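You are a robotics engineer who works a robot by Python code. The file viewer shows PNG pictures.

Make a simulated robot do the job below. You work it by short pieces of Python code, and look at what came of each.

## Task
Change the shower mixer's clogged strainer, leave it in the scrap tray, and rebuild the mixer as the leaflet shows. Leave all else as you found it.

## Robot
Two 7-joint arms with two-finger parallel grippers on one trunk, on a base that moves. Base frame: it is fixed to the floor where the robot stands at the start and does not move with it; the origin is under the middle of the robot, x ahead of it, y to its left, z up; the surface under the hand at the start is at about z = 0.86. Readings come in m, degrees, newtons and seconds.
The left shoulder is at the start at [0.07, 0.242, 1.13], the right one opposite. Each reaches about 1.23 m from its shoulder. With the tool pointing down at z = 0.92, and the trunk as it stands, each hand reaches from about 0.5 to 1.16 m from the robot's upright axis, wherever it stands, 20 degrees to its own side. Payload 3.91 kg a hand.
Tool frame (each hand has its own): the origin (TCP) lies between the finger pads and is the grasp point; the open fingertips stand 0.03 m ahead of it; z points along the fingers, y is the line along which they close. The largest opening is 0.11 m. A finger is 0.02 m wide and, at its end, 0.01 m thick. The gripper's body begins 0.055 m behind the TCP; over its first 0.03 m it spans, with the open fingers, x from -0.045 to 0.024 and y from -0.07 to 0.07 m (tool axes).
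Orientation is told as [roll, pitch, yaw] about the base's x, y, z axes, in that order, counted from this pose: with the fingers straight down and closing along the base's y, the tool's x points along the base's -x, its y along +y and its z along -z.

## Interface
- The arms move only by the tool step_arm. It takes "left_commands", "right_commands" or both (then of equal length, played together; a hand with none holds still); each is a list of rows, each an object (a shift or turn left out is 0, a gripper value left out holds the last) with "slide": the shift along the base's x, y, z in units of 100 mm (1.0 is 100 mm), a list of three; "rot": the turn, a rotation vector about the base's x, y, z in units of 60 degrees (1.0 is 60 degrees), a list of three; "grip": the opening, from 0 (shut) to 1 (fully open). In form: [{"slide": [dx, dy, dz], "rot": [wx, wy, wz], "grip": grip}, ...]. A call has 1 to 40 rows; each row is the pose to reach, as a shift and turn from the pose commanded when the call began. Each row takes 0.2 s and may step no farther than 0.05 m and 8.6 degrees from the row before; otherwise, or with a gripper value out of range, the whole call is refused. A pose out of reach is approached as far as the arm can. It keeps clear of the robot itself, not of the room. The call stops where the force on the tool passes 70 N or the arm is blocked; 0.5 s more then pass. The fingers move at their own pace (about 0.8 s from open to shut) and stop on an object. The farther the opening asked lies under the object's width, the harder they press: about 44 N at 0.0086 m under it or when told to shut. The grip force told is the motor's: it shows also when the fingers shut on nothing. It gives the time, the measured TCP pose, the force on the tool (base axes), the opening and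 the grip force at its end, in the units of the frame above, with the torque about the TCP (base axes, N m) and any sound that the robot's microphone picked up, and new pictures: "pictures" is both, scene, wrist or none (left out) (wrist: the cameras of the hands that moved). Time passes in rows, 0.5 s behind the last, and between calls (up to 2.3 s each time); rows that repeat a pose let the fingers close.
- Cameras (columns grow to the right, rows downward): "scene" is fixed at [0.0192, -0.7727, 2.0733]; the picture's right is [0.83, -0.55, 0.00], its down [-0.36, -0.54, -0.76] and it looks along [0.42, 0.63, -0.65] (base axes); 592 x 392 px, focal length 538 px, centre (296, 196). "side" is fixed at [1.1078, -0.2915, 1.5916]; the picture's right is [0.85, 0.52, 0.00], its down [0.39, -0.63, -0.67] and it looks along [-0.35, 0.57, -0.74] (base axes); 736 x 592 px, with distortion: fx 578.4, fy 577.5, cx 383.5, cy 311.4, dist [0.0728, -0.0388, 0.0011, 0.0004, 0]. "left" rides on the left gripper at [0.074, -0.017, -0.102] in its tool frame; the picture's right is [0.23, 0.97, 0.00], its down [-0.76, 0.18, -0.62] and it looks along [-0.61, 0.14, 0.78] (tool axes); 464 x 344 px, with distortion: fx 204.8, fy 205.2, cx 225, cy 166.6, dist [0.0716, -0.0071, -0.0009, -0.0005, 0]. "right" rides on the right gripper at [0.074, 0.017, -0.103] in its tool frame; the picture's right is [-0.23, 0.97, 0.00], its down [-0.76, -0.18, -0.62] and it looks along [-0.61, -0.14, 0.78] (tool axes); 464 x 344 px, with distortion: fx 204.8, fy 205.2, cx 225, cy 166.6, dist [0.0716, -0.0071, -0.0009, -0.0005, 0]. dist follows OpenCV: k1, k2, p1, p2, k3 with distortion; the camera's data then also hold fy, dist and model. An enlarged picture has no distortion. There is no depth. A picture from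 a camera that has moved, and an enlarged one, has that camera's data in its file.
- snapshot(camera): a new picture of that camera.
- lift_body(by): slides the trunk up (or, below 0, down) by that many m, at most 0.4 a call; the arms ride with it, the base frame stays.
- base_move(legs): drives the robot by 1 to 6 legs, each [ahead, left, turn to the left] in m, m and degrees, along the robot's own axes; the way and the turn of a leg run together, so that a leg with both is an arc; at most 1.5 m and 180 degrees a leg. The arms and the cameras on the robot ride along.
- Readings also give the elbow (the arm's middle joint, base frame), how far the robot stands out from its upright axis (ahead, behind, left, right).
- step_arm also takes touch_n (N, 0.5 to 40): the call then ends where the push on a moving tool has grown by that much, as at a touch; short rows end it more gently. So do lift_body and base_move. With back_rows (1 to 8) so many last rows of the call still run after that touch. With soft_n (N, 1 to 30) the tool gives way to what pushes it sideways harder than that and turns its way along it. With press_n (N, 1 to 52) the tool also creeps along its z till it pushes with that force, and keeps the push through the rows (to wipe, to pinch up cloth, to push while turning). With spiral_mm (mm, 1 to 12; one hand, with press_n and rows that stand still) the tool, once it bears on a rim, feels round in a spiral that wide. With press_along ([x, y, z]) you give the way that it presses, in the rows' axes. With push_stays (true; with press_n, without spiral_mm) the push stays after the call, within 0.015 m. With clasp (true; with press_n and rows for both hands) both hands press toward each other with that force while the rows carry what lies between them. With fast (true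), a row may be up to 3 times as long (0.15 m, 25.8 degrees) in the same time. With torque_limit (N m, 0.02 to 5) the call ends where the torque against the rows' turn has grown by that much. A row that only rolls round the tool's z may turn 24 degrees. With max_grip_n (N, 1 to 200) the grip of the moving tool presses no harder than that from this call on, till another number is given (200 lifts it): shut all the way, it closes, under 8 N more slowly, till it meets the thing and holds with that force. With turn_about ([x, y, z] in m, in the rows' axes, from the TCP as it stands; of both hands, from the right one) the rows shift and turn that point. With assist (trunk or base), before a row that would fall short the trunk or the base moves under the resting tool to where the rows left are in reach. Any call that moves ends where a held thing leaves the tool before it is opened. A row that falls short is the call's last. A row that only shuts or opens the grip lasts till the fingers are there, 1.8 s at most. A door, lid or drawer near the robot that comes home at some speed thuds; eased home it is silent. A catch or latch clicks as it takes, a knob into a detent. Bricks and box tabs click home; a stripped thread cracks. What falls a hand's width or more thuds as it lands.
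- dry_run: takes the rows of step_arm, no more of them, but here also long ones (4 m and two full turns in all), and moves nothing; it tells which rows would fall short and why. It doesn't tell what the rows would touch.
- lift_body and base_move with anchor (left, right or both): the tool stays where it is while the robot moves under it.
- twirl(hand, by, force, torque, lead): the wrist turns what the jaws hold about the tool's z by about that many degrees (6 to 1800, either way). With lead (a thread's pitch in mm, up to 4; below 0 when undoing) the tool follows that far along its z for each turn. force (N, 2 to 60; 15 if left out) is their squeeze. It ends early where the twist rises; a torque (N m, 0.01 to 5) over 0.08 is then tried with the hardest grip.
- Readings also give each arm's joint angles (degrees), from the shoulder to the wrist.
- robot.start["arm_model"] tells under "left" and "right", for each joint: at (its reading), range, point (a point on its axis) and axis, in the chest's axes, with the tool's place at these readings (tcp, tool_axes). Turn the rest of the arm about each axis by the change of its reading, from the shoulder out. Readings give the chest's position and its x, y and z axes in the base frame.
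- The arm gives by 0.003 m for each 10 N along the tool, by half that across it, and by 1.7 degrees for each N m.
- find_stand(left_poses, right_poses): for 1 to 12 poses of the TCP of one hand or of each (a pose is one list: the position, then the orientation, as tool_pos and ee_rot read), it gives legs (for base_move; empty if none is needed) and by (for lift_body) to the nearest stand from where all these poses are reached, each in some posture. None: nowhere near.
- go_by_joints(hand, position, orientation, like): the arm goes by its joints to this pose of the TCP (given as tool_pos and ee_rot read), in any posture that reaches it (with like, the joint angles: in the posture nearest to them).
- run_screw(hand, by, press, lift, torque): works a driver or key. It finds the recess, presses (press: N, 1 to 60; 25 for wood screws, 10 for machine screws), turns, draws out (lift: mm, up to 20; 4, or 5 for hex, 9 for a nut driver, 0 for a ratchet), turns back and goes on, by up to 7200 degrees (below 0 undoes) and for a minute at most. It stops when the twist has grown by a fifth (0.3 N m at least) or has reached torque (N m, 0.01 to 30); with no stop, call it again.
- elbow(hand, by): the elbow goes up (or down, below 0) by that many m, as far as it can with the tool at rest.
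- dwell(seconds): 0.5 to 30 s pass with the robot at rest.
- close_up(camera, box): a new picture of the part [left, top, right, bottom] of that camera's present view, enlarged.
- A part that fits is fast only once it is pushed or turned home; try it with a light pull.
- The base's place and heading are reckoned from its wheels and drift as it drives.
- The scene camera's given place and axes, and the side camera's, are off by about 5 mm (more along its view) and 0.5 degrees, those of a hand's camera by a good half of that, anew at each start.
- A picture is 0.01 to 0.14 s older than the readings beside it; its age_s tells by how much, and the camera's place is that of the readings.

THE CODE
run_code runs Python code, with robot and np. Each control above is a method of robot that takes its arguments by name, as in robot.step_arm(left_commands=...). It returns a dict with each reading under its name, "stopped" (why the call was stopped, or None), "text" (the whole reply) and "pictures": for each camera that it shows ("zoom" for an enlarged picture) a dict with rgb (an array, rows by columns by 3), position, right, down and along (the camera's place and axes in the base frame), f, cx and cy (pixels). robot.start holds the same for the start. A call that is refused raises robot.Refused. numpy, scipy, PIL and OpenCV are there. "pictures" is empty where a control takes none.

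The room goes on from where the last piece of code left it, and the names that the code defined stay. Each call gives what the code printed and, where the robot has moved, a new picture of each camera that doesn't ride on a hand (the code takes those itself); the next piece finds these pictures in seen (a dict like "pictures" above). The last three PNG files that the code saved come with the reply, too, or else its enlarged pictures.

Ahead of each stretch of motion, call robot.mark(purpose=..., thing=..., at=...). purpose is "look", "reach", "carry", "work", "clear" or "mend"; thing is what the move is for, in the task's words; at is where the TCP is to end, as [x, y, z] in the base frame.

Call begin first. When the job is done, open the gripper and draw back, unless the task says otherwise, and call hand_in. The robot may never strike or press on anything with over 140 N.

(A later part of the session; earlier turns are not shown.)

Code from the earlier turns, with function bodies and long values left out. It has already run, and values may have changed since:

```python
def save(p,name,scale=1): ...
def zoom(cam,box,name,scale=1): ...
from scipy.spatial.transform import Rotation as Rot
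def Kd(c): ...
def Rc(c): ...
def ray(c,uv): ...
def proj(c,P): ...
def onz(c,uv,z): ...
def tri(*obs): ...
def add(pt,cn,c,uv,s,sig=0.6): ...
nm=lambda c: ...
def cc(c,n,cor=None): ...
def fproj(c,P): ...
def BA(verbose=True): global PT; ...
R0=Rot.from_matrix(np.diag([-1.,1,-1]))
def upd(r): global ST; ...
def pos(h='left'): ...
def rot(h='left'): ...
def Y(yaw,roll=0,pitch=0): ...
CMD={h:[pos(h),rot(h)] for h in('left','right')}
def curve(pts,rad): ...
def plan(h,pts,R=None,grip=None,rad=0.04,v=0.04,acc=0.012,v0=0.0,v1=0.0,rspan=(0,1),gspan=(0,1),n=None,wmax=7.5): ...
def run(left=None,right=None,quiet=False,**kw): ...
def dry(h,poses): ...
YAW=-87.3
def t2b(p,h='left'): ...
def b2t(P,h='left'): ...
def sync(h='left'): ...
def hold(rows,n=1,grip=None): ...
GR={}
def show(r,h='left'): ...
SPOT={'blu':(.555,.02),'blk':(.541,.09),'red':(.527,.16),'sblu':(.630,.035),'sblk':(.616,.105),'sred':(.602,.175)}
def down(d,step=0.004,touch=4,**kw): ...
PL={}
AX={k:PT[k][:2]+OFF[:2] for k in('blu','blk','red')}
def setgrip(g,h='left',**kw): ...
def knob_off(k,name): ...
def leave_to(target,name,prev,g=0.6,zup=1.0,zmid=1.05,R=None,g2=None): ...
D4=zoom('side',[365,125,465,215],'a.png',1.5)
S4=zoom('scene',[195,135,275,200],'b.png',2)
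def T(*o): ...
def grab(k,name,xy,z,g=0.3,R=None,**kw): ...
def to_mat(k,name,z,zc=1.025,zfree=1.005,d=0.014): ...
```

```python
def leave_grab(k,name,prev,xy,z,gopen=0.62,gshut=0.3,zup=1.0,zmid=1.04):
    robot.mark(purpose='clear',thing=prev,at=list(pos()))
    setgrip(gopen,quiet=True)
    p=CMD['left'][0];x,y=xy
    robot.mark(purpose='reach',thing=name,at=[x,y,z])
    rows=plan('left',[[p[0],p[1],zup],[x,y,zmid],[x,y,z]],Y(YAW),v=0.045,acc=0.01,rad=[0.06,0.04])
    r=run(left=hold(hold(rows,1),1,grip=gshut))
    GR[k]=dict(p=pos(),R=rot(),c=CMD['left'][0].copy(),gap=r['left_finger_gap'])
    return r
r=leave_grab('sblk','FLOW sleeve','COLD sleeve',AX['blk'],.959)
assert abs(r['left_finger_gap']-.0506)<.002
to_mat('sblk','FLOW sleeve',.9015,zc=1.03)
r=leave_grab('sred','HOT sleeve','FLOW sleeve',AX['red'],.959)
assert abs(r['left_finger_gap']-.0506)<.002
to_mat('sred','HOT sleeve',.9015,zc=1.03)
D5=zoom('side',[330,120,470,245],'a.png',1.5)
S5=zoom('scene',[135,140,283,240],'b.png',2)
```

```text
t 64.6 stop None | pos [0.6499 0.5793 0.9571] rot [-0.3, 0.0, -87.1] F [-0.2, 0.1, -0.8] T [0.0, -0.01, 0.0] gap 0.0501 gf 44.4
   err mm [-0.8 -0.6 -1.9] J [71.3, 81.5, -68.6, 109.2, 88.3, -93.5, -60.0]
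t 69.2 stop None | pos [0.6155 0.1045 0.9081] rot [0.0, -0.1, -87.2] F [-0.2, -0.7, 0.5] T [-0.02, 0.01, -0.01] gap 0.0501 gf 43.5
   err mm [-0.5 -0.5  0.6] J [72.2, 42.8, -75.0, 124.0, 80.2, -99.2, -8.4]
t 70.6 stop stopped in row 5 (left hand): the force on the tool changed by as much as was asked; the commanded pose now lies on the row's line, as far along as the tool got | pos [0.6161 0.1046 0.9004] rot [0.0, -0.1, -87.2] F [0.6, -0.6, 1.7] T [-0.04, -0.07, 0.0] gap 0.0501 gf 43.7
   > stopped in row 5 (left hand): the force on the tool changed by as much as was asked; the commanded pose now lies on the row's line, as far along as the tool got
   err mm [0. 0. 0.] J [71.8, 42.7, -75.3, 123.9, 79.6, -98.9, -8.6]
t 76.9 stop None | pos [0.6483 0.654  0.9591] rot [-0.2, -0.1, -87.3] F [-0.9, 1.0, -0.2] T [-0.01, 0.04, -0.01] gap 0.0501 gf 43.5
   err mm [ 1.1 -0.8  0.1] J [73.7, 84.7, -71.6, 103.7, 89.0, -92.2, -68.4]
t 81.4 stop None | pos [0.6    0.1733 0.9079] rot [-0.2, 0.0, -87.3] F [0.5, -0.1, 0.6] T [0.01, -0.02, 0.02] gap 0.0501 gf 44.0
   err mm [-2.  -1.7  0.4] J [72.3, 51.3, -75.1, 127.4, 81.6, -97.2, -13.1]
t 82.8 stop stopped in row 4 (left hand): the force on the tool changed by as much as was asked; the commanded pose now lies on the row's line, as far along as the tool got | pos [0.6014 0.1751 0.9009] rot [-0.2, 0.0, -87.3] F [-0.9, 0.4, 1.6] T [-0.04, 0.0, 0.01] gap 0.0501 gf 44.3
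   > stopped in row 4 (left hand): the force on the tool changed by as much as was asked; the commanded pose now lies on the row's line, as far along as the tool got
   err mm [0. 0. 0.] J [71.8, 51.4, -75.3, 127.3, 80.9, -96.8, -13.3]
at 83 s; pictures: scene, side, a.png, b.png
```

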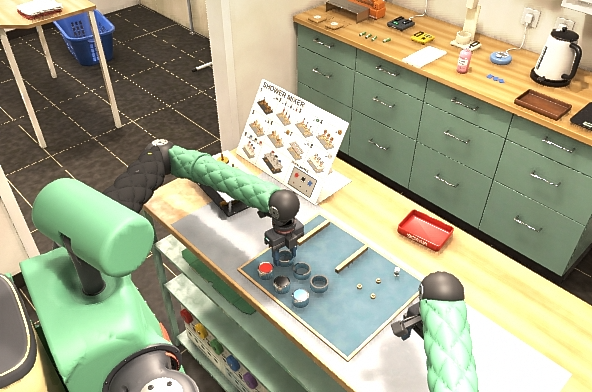

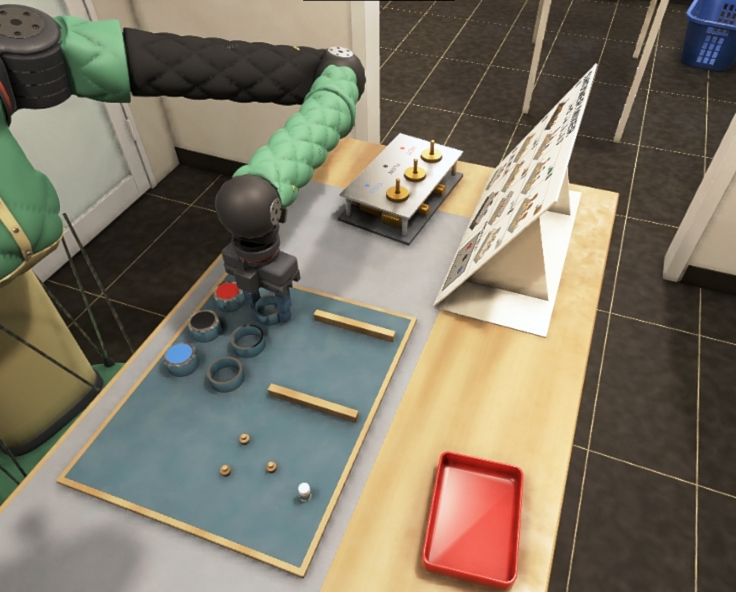

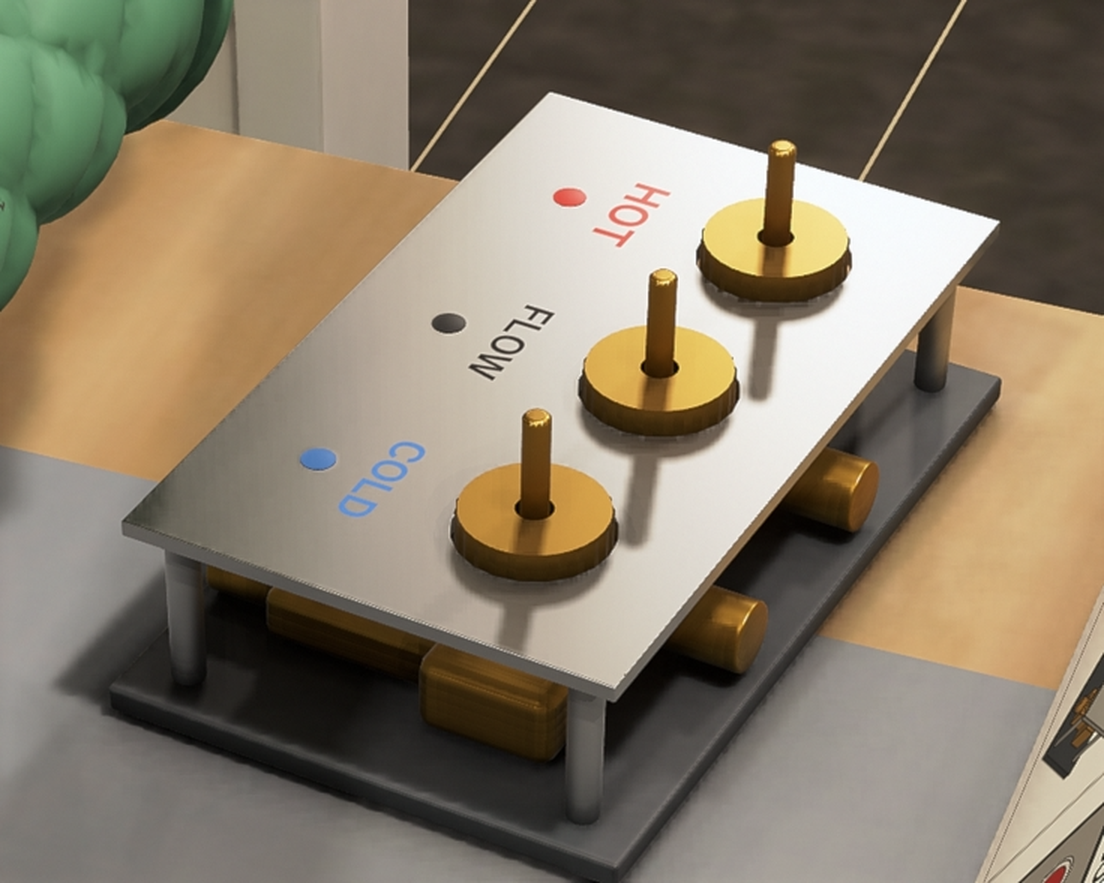

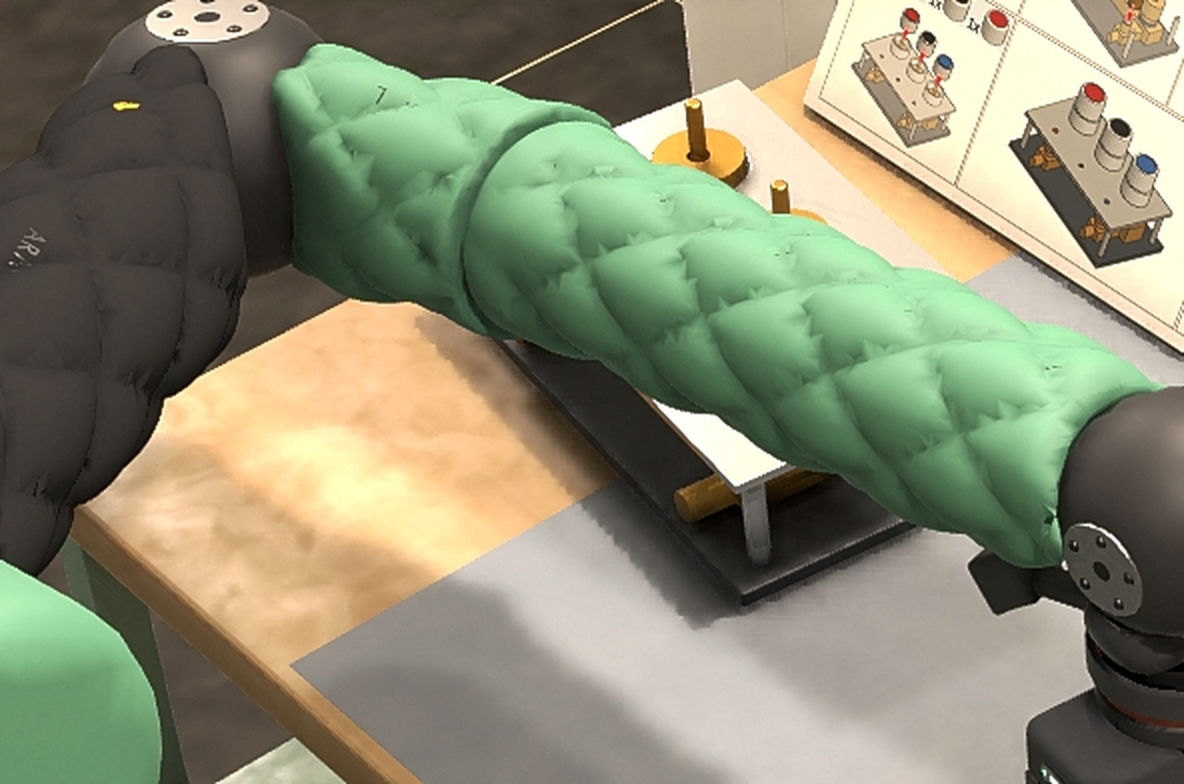

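```python
A=np.radians(2.7);U=np.array([np.cos(A),np.sin(A),0]);V=np.array([-np.sin(A),np.cos(A),0]);Z=np.array([0,0,1.])
PC=np.array([.6260,.5784,.9205])
TILT=8
RL=Rot.from_rotvec(-np.radians(TILT)*U)*Y(-87.3); RR=Rot.from_rotvec(np.radians(TILT)*U)*Y(92.7)
def clasp_pts(C,gap):
    cl=C+V*(.125+gap); cr=C-V*(.125+gap); t=np.array([-.01,0,.02])
    return cl-(RL*R0).apply(t), cr-(RR*R0).apply(t)
print((RL*R0).as_matrix(),(RR*R0).as_matrix())
pl,pr=clasp_pts(PC,.008); print(pl,pr)
p=CMD['left'][0];q=CMD['right'][0]
rl=plan('left',[[p[0],p[1],1.02],pl+[0,0,.11],pl+[0,0,.04]],RL,grip=0.8,gspan=(.3,.8),rspan=(.2,.9),v=0.045,rad=[.06,.05],n=26)
rr=plan('right',[pr+[0,0,.11],pr+[0,0,.04]],RR,grip=0.8,rspan=(0,.9),v=0.045,rad=.05,n=26)
mx=lambda rows:np.abs(np.linalg.norm(np.diff(np.array([[0,0,0]]+[r['slide'] for r in rows]),axis=0),axis=1)).max()
print(mx(rl),mx(rr))
def ext(h,rows,pts):
    p0=CMD[h][0]; return rows+[dict(rows[-1],slide=list((np.array(x)-p0)*10)) for x in pts]
PM=np.array([.755,.146,.887]); ml,mr=clasp_pts(PM,0)
print(robot.dry_run(left_commands=ext('left',rl,[pl,pl+[0,0,.07],ml+[0,0,.1],ml]),right_commands=ext('right',rr,[pr,pr+[0,0,.07],mr+[0,0,.1],mr]))['text'])
for k in('r1a','r1b','r1c','r1d','r2a','r2b','r2c','r2d','p1','p3'): print(k,PT[k])
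```

```text
[[-0.0466  0.9989  0.0066]
 [ 0.9892  0.0471 -0.139 ]
 [-0.1392  0.     -0.9903]] [[ 0.0466 -0.9989 -0.0066]
 [-0.9892 -0.0471  0.139 ]
 [-0.1392 -0.     -0.9903]]
[0.6191 0.7239 0.9389] [0.6329 0.4329 0.9389]
0.3285910395842809 0.3844475058149798
every row is in reach
r1a [0.6747 0.2001 0.8826]
r1b [0.6717 0.2115 0.8822]
r1c [0.811  0.227  0.8827]
r1d [0.8084 0.2385 0.8824]
r2a [0.7057 0.0435 0.8827]
r2b [0.7032 0.0549 0.882 ]
r2c [0.8418 0.0715 0.8819]
r2d [0.8389 0.0823 0.8816]
p1 [ 0.7251 -0.0325  0.8789]
p3 [ 0.7836 -0.0465  0.8794]
at 83 s; pictures: scene, side
```

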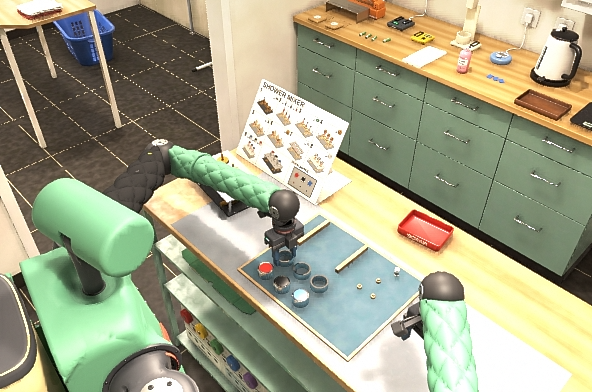

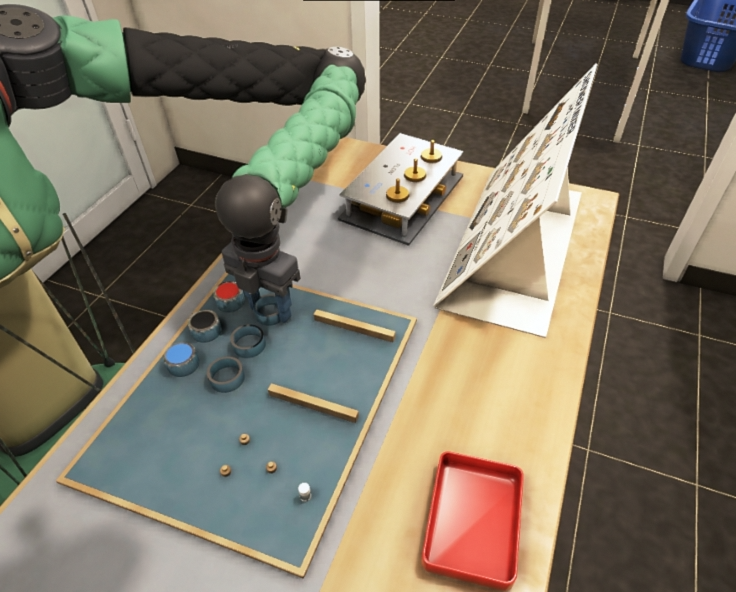

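```python
def clasp_pts(C,gap,v=None):
    v=V if v is None else v
    cl=C+v*(.125+gap); cr=C-v*(.125+gap); t=np.array([-.01,0,.022])
    return cl-(RL*R0).apply(t), cr-(RR*R0).apply(t)
pl,pr=clasp_pts(PC,.008)
robot.mark(purpose='clear',thing='HOT sleeve',at=list(pos()))
setgrip(0.62,quiet=True)
p=CMD['left'][0]
rl=plan('left',[[p[0],p[1],1.02],pl+[0,0,.11],pl+[0,0,.035]],RL,grip=0.8,gspan=(.3,.8),rspan=(.2,.9),v=0.045,rad=[.06,.05],n=24)
rr=plan('right',[pr+[0,0,.11],pr+[0,0,.035]],RR,grip=0.8,rspan=(0,.9),v=0.045,rad=.05,n=24)
robot.mark(purpose='reach',thing='cover plate, both hands to its short edges',at=list(pl+[0,0,.035]))
r=run(left=rl,right=rr)
print(r['left_elbow'],r['right_elbow'])
L8=zoom('left',[60,0,400,230],'a.png',2.5)
R8=zoom('right',[60,0,400,230],'b.png',2.5)
for n,c in(('left',L8),('right',R8)):
    for k in('c_nr','c_fr','c_nl','c_fl','db','dr'): print(n,k,fproj(cc(c,n),PT[k])*2.5)
D6=zoom('side',[300,90,500,260],'c.png',1.5)
```

```text
t 89.9 stop None | pos [0.6203 0.7222 0.9758] rot [0.2, -7.7, -87.7] F [1.3, 0.8, 0.2] T [0.02, 0.02, -0.02] gap 0.0875 gf 0.0
   err mm [ 1.1759 -2.0025 -0.0942] J [67.5, 89.7, -64.7, 98.8, 97.4, -90.5, -78.3]
t 89.9 stop None | pos [0.631  0.4317 0.9764] rot [0.2, -7.9, 92.9] F [0.1, 0.6, 0.1] T [-0.03, 0.02, -0.03] gap 0.0881 gf 0.0
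   err mm [-1.8759 -0.8975  0.5058] J [85.8, -11.4, -83.0, 79.6, 84.5, -88.6, -2.5]
[0.1098, 0.7846, 1.1514] [0.5934, -0.0977, 1.1188]
left c_nr [282.8517 886.9172]
left c_fr [597.6124 923.1323]
left c_nl [226.1806 425.6842]
left c_fl [856.2666 560.174 ]
left db [357.1943 849.6435]
left dr [368.6502 610.6473]
right c_nr [883.219  422.8474]
right c_fr [279.2156 544.9047]
right c_nl [833.5001 872.9031]
right c_fl [525.3614 913.8563]
right db [747.6187 597.5024]
right dr [761.5287 836.7751]
at 90 s; pictures: scene, side, a.png, b.png, c.png
```

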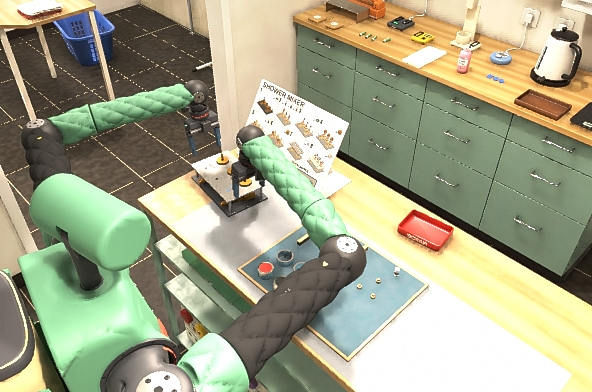

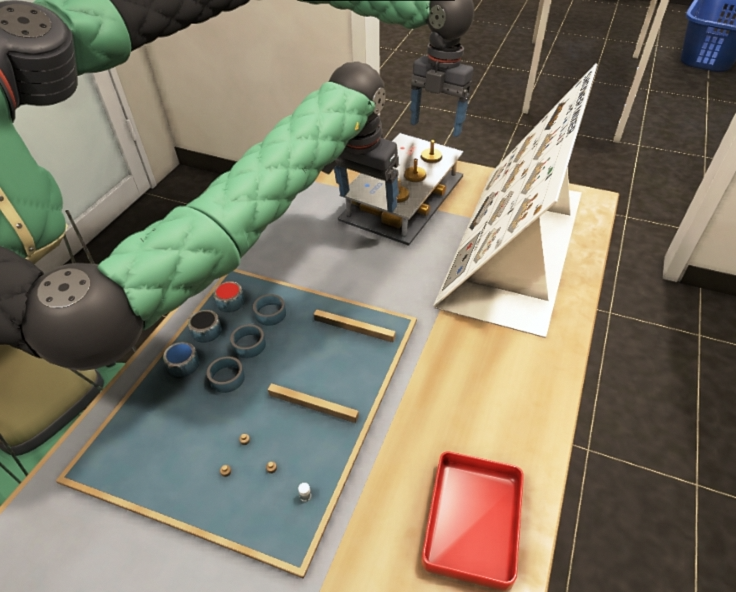

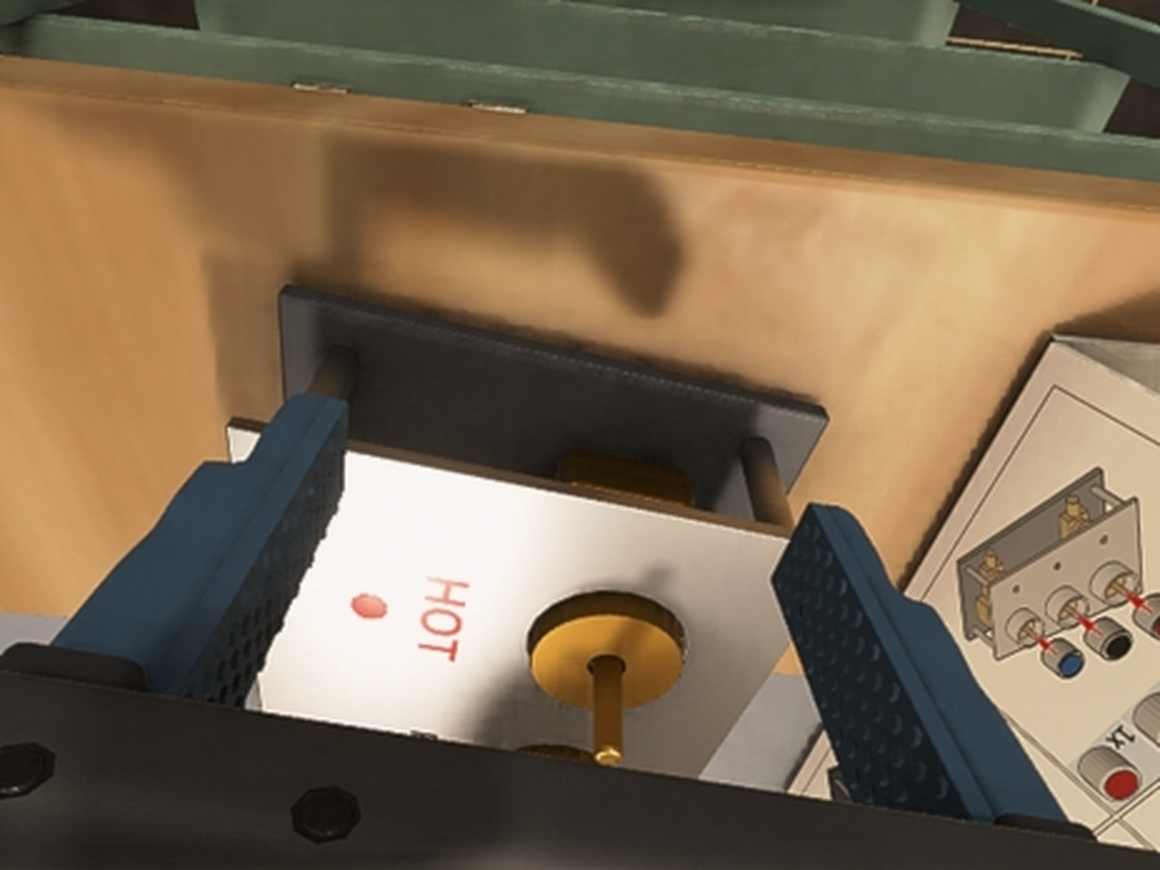

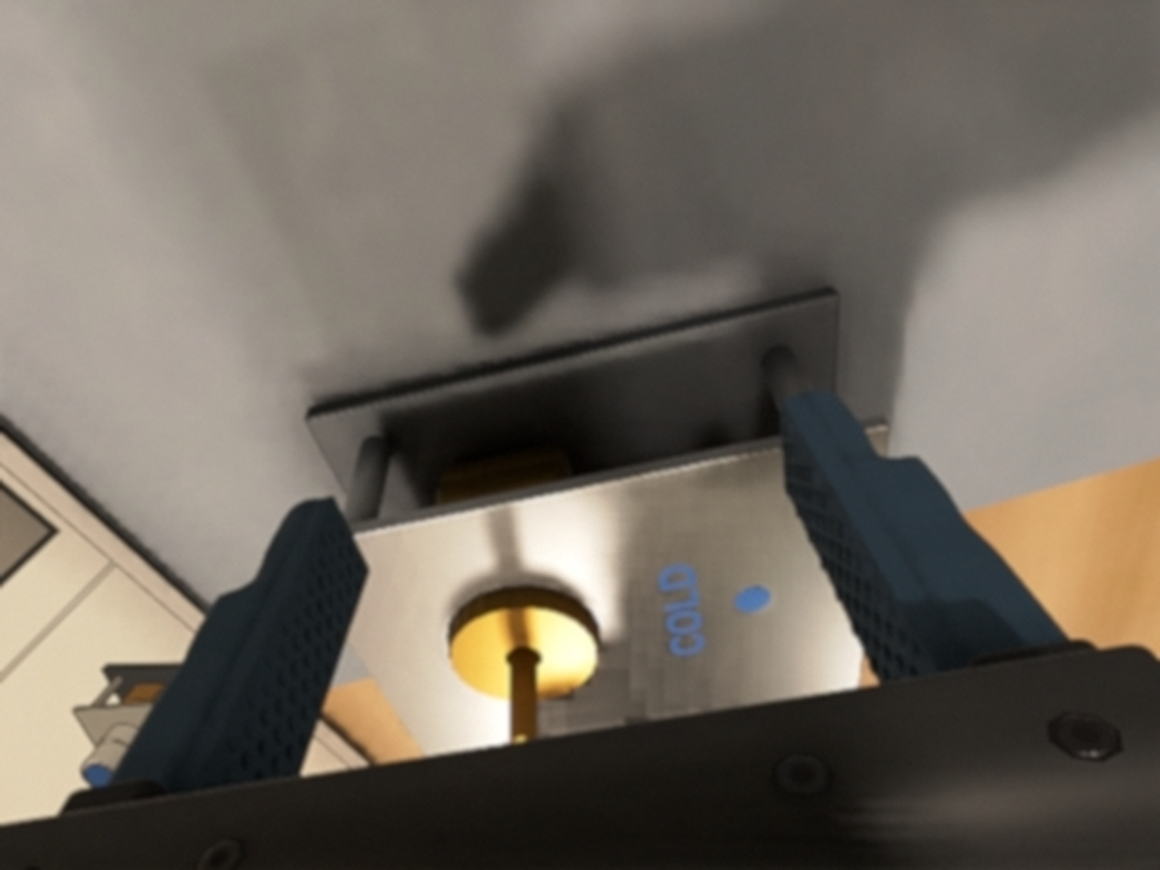

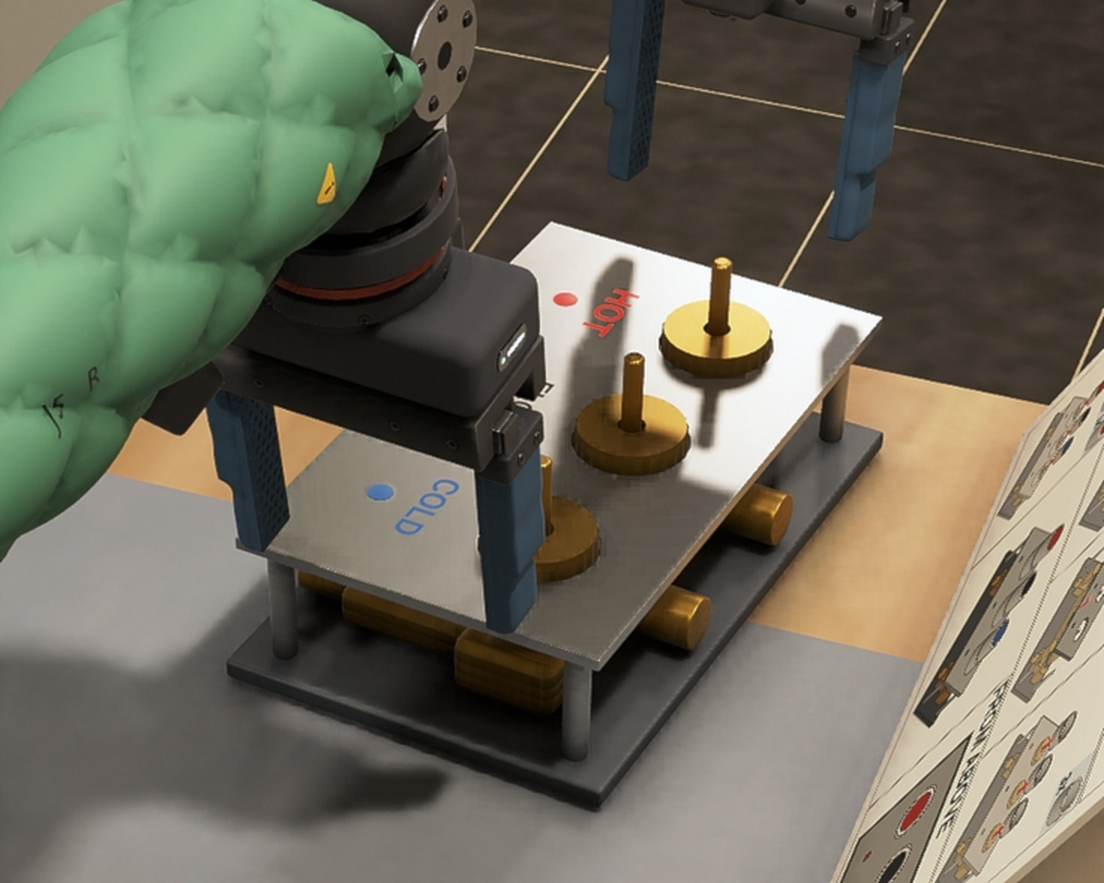

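```python
pl0,pr0=clasp_pts(PC,.0015)
pl,pr=clasp_pts(PC,.007)
robot.mark(purpose='reach',thing='cover plate',at=list(pl0))
r=run(left=plan('left',[pl,pl0],RL,v=.015,acc=.005,rad=.006,n=6),right=plan('right',[pr,pr0],RR,v=.015,acc=.005,rad=.006,n=6))
def mid_about(): return list((pos('left')-pos('right'))/2+np.array([0,0,-.02]))
still=[{'slide':[0,0,0]}]*4
robot.mark(purpose='work',thing='cover plate, clasp it between both hands',at=list(pl0))
r=run(left=still,right=still,clasp=True,press_n=15,turn_about=mid_about())
L9=zoom('left',[60,0,400,230],'a.png',2.5)
R9=zoom('right',[60,0,400,230],'b.png',2.5)
D7=zoom('side',[300,90,500,260],'c.png',1.5)
```

```text
t 91.7 stop None | pos [0.6197 0.7181 0.9422] rot [0.2, -7.7, -87.7] F [-0.3, -0.1, -0.1] T [0.0, 0.02, 0.01] gap 0.0875 gf 0.0
   err mm [0.2697 0.3903 1.3058] J [65.1, 89.7, -66.0, 99.5, 96.7, -86.8, -78.1]
t 91.7 stop None | pos [0.6321 0.4388 0.9418] rot [0.2, -7.9, 92.9] F [-0.1, 0.0, 0.5] T [0.03, 0.02, 0.0] gap 0.0881 gf 0.0
   err mm [-0.4697 -0.2903  0.9058] J [83.6, -12.0, -84.6, 78.7, 82.6, -87.0, -2.9]
t 92.6 stop None | pos [0.6194 0.7155 0.9415] rot [0.4, -7.2, -87.3] F [-1.8, 16.0, -0.4] T [0.32, 0.03, 0.06] gap 0.0875 gf 0.1
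   err mm [0. 0. 0.] J [65.0, 89.6, -65.9, 99.9, 96.0, -87.0, -77.2]
t 92.6 stop None | pos [0.633  0.4407 0.9412] rot [0.2, -7.4, 92.7] F [0.4, -15.4, -0.2] T [-0.3, 0.02, 0.01] gap 0.0881 gf 0.1
   err mm [0. 0. 0.] J [83.8, -12.6, -84.6, 77.8, 82.7, -87.5, -3.0]
at 93 s; pictures: scene, side, a.png, b.png, c.png
```

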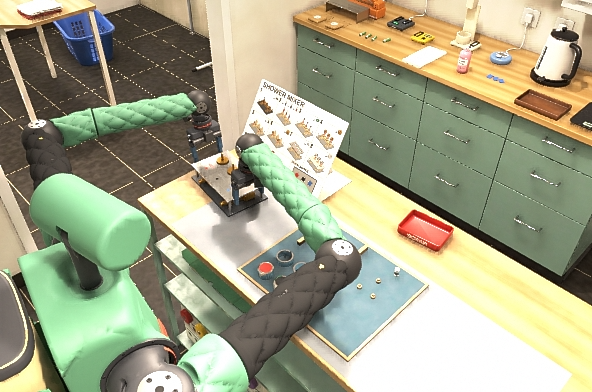

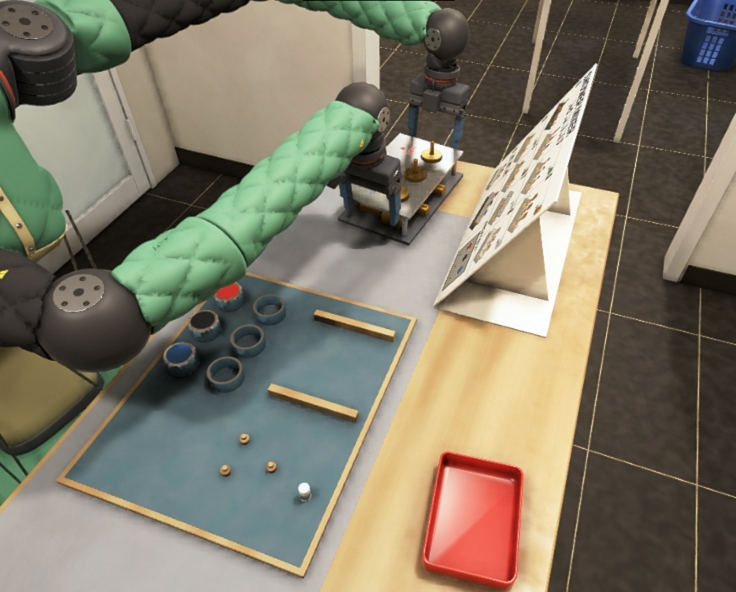

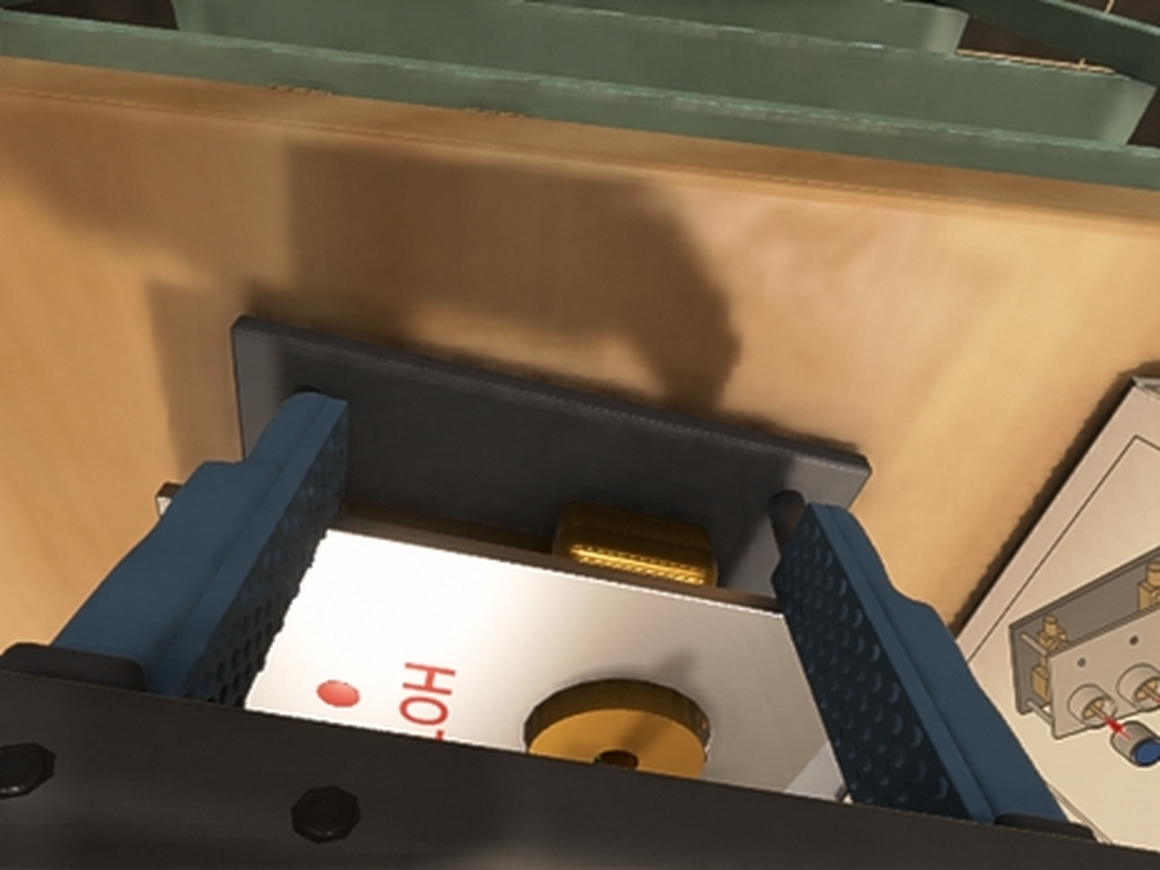

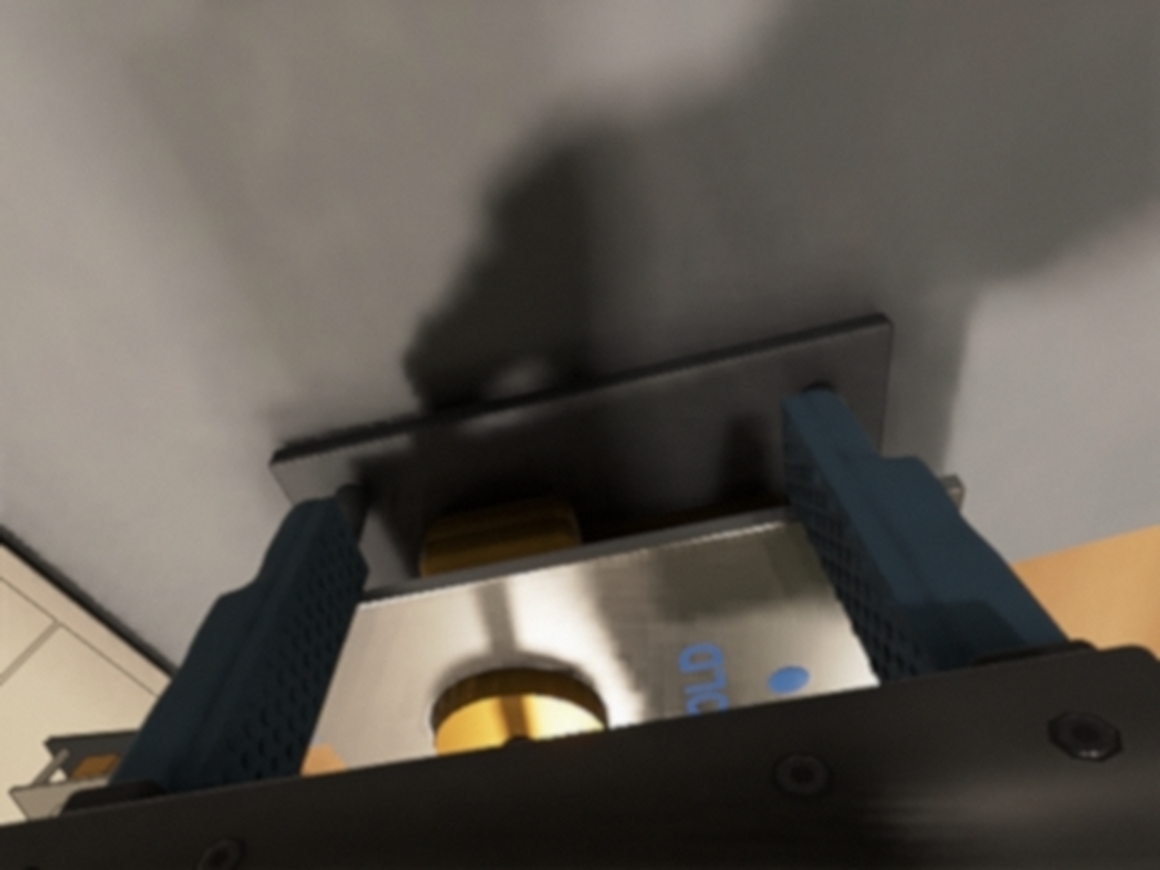

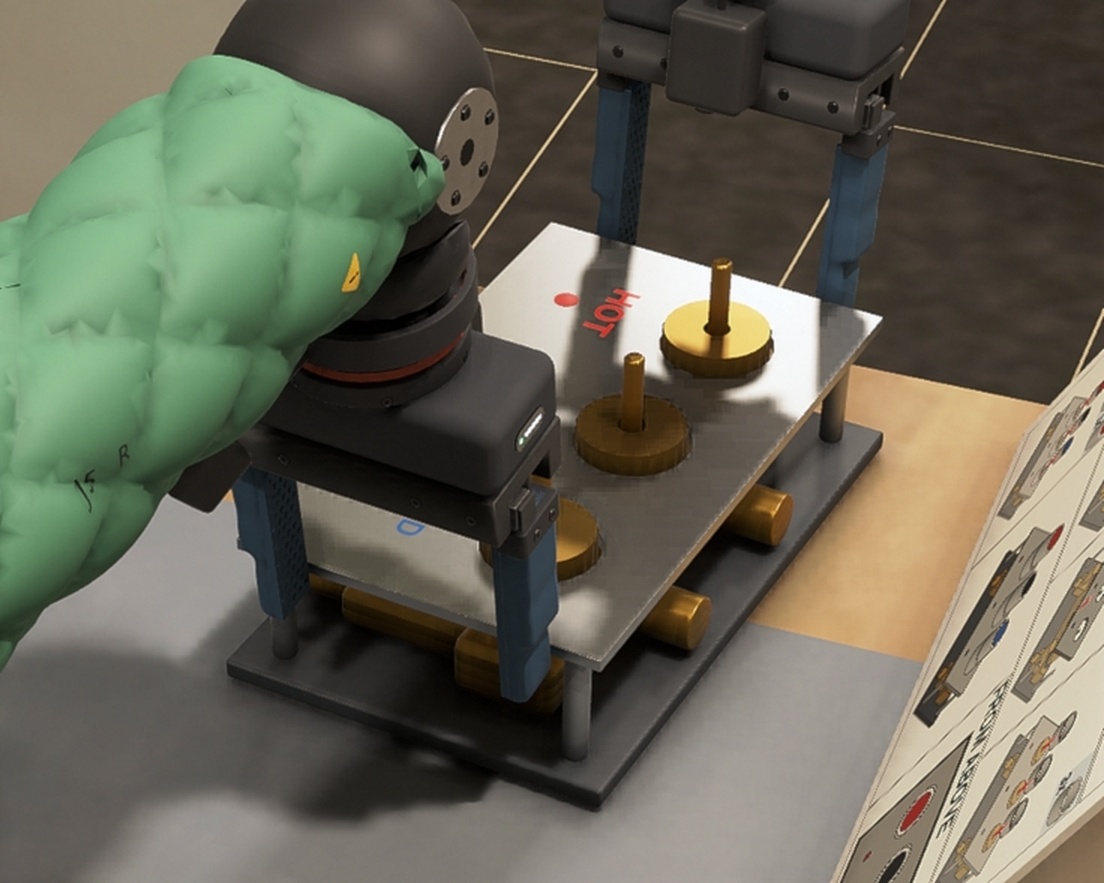

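```python
GR['plate']=dict(l=pos('left'),r=pos('right'),Rl=rot('left'),Rr=rot('right'))
def both(offs,F=18,**kw):
    rows=[{'slide':list(np.array(o,float)*10)} for o in offs]
    return run(left=rows,right=[dict(x) for x in rows],clasp=True,press_n=F,turn_about=mid_about(),**kw)
robot.mark(purpose='work',thing='cover plate, lift it off the nuts',at=list(pos()+[0,0,.02]))
r=both([[0,0,z*.001] for z in(1.5,4,7,10,14,18,21)])
L10=zoom('left',[60,0,400,230],'a.png',2.5)
D8=zoom('side',[300,90,500,260],'c.png',1.5)
```

```text
t 94.5 stop None | pos [0.6184 0.7154 0.9635] rot [0.3, -6.9, -87.1] F [0.4, 18.6, -2.1] T [0.44, 0.0, 0.15] gap 0.0875 gf 0.0
   err mm [0. 0. 0.] J [65.9, 89.7, -64.5, 100.1, 96.2, -89.1, -76.7]
t 94.5 stop None | pos [0.6337 0.4414 0.9612] rot [0.2, -7.0, 92.9] F [-0.1, -19.0, -1.2] T [-0.42, -0.02, 0.08] gap 0.0881 gf 0.1
   err mm [0. 0. 0.] J [84.9, -12.7, -83.5, 77.8, 83.5, -88.9, -3.1]
at 95 s; pictures: scene, side, a.png, c.png
```

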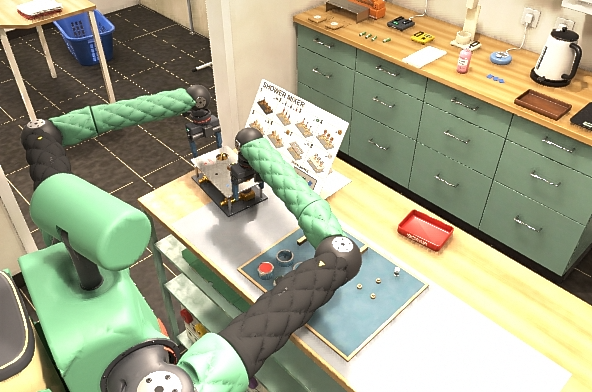

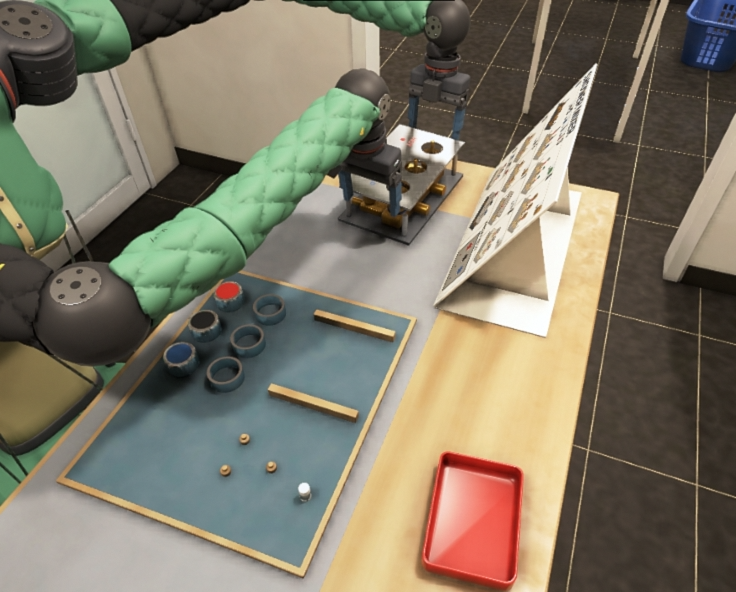

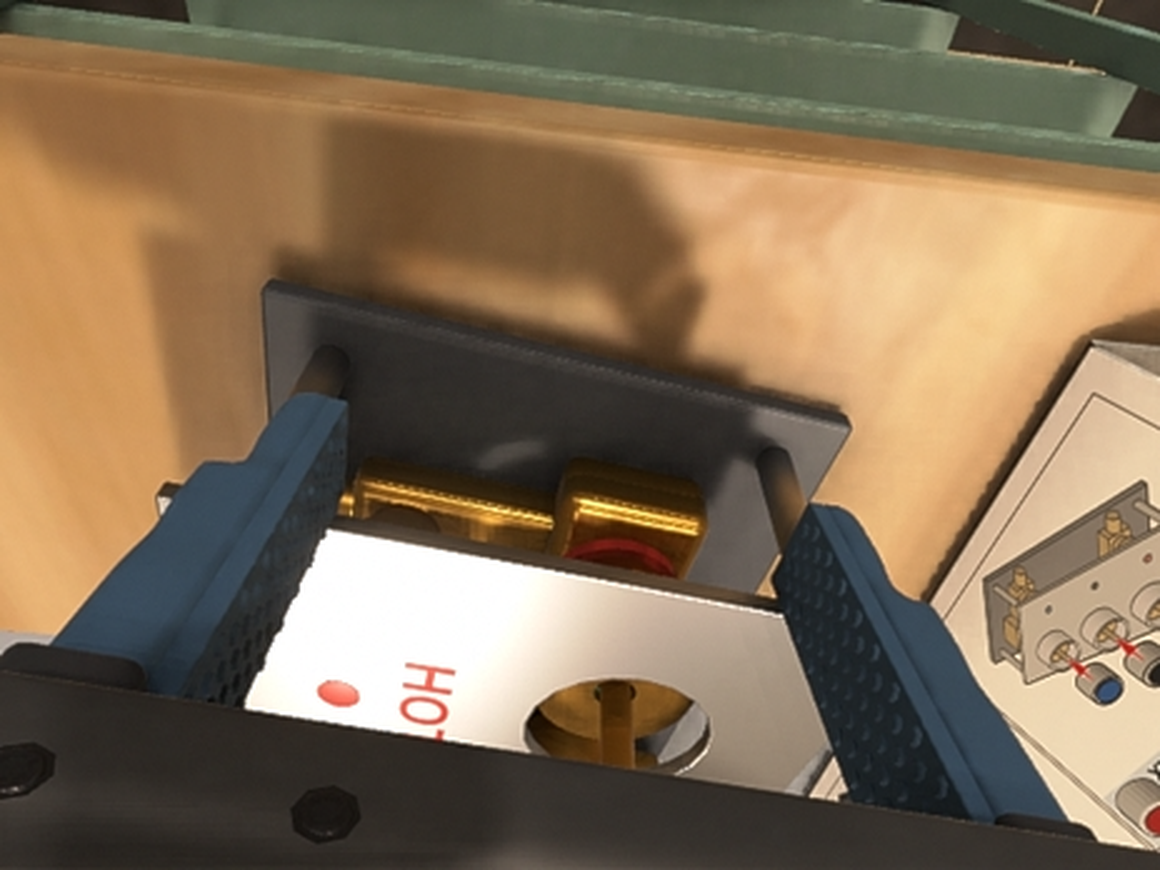

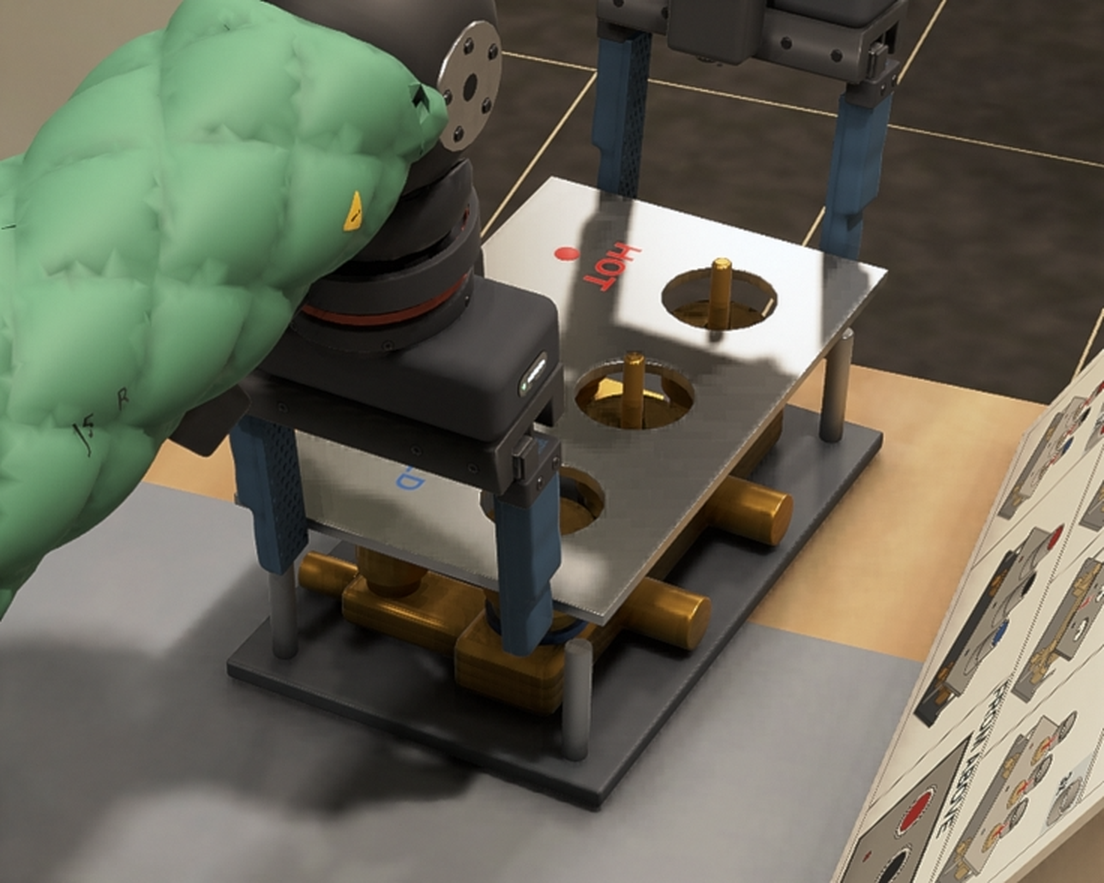

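```python
PM=np.array([.757,.146,.8835])
def offs_path(pts,**kw):
    p0=CMD['left'][0]
    return [np.array(r['slide'])/10 for r in plan('left',[p0+np.array(p) for p in pts],**kw)]
mid=(pos('left')+pos('right'))/2
d=PM-mid; zend=0.9415-0.037+0.007-mid[2]
o=offs_path([[0,0,.075],[d[0],d[1],.035],[d[0],d[1],zend]],v=.028,acc=.006,rad=[.035,.05])
print(len(o))
robot.mark(purpose='carry',thing='cover plate, onto the rails of the mat',at=list(pos()+o[-1]))
r=both(o)
print(r['left_elbow'],r['right_elbow'])
L11=zoom('left',[60,0,400,230],'a.png',2.5)
R11=zoom('right',[60,0,400,230],'b.png',2.5)
D9=zoom('side',[220,240,460,480],'c.png',1.5)
```

```text
26
t 100.2 stop None | pos [0.7529 0.2157 0.9145] rot [0.0, -7.7, -87.7] F [0.5, 2.8, 6.8] T [0.1, 0.36, -0.12] gap 0.0876 gf 0.4
   err mm [0. 0. 0.] J [66.0, 47.6, -63.1, 107.8, 80.8, -96.1, -32.1]
t 100.2 stop None | pos [0.7595 0.0757 0.9151] rot [-0.4, -7.7, 92.5] F [-0.5, -3.2, 7.2] T [-0.14, -0.31, -0.13] gap 0.0881 gf 0.1
   err mm [0. 0. 0.] J [76.6, 22.4, -77.3, 97.9, 80.3, -91.3, -19.1]
[0.4328, 0.6189, 1.0078] [0.5709, -0.4155, 1.0426]
at 100 s; pictures: scene, side, a.png, b.png, c.png
```

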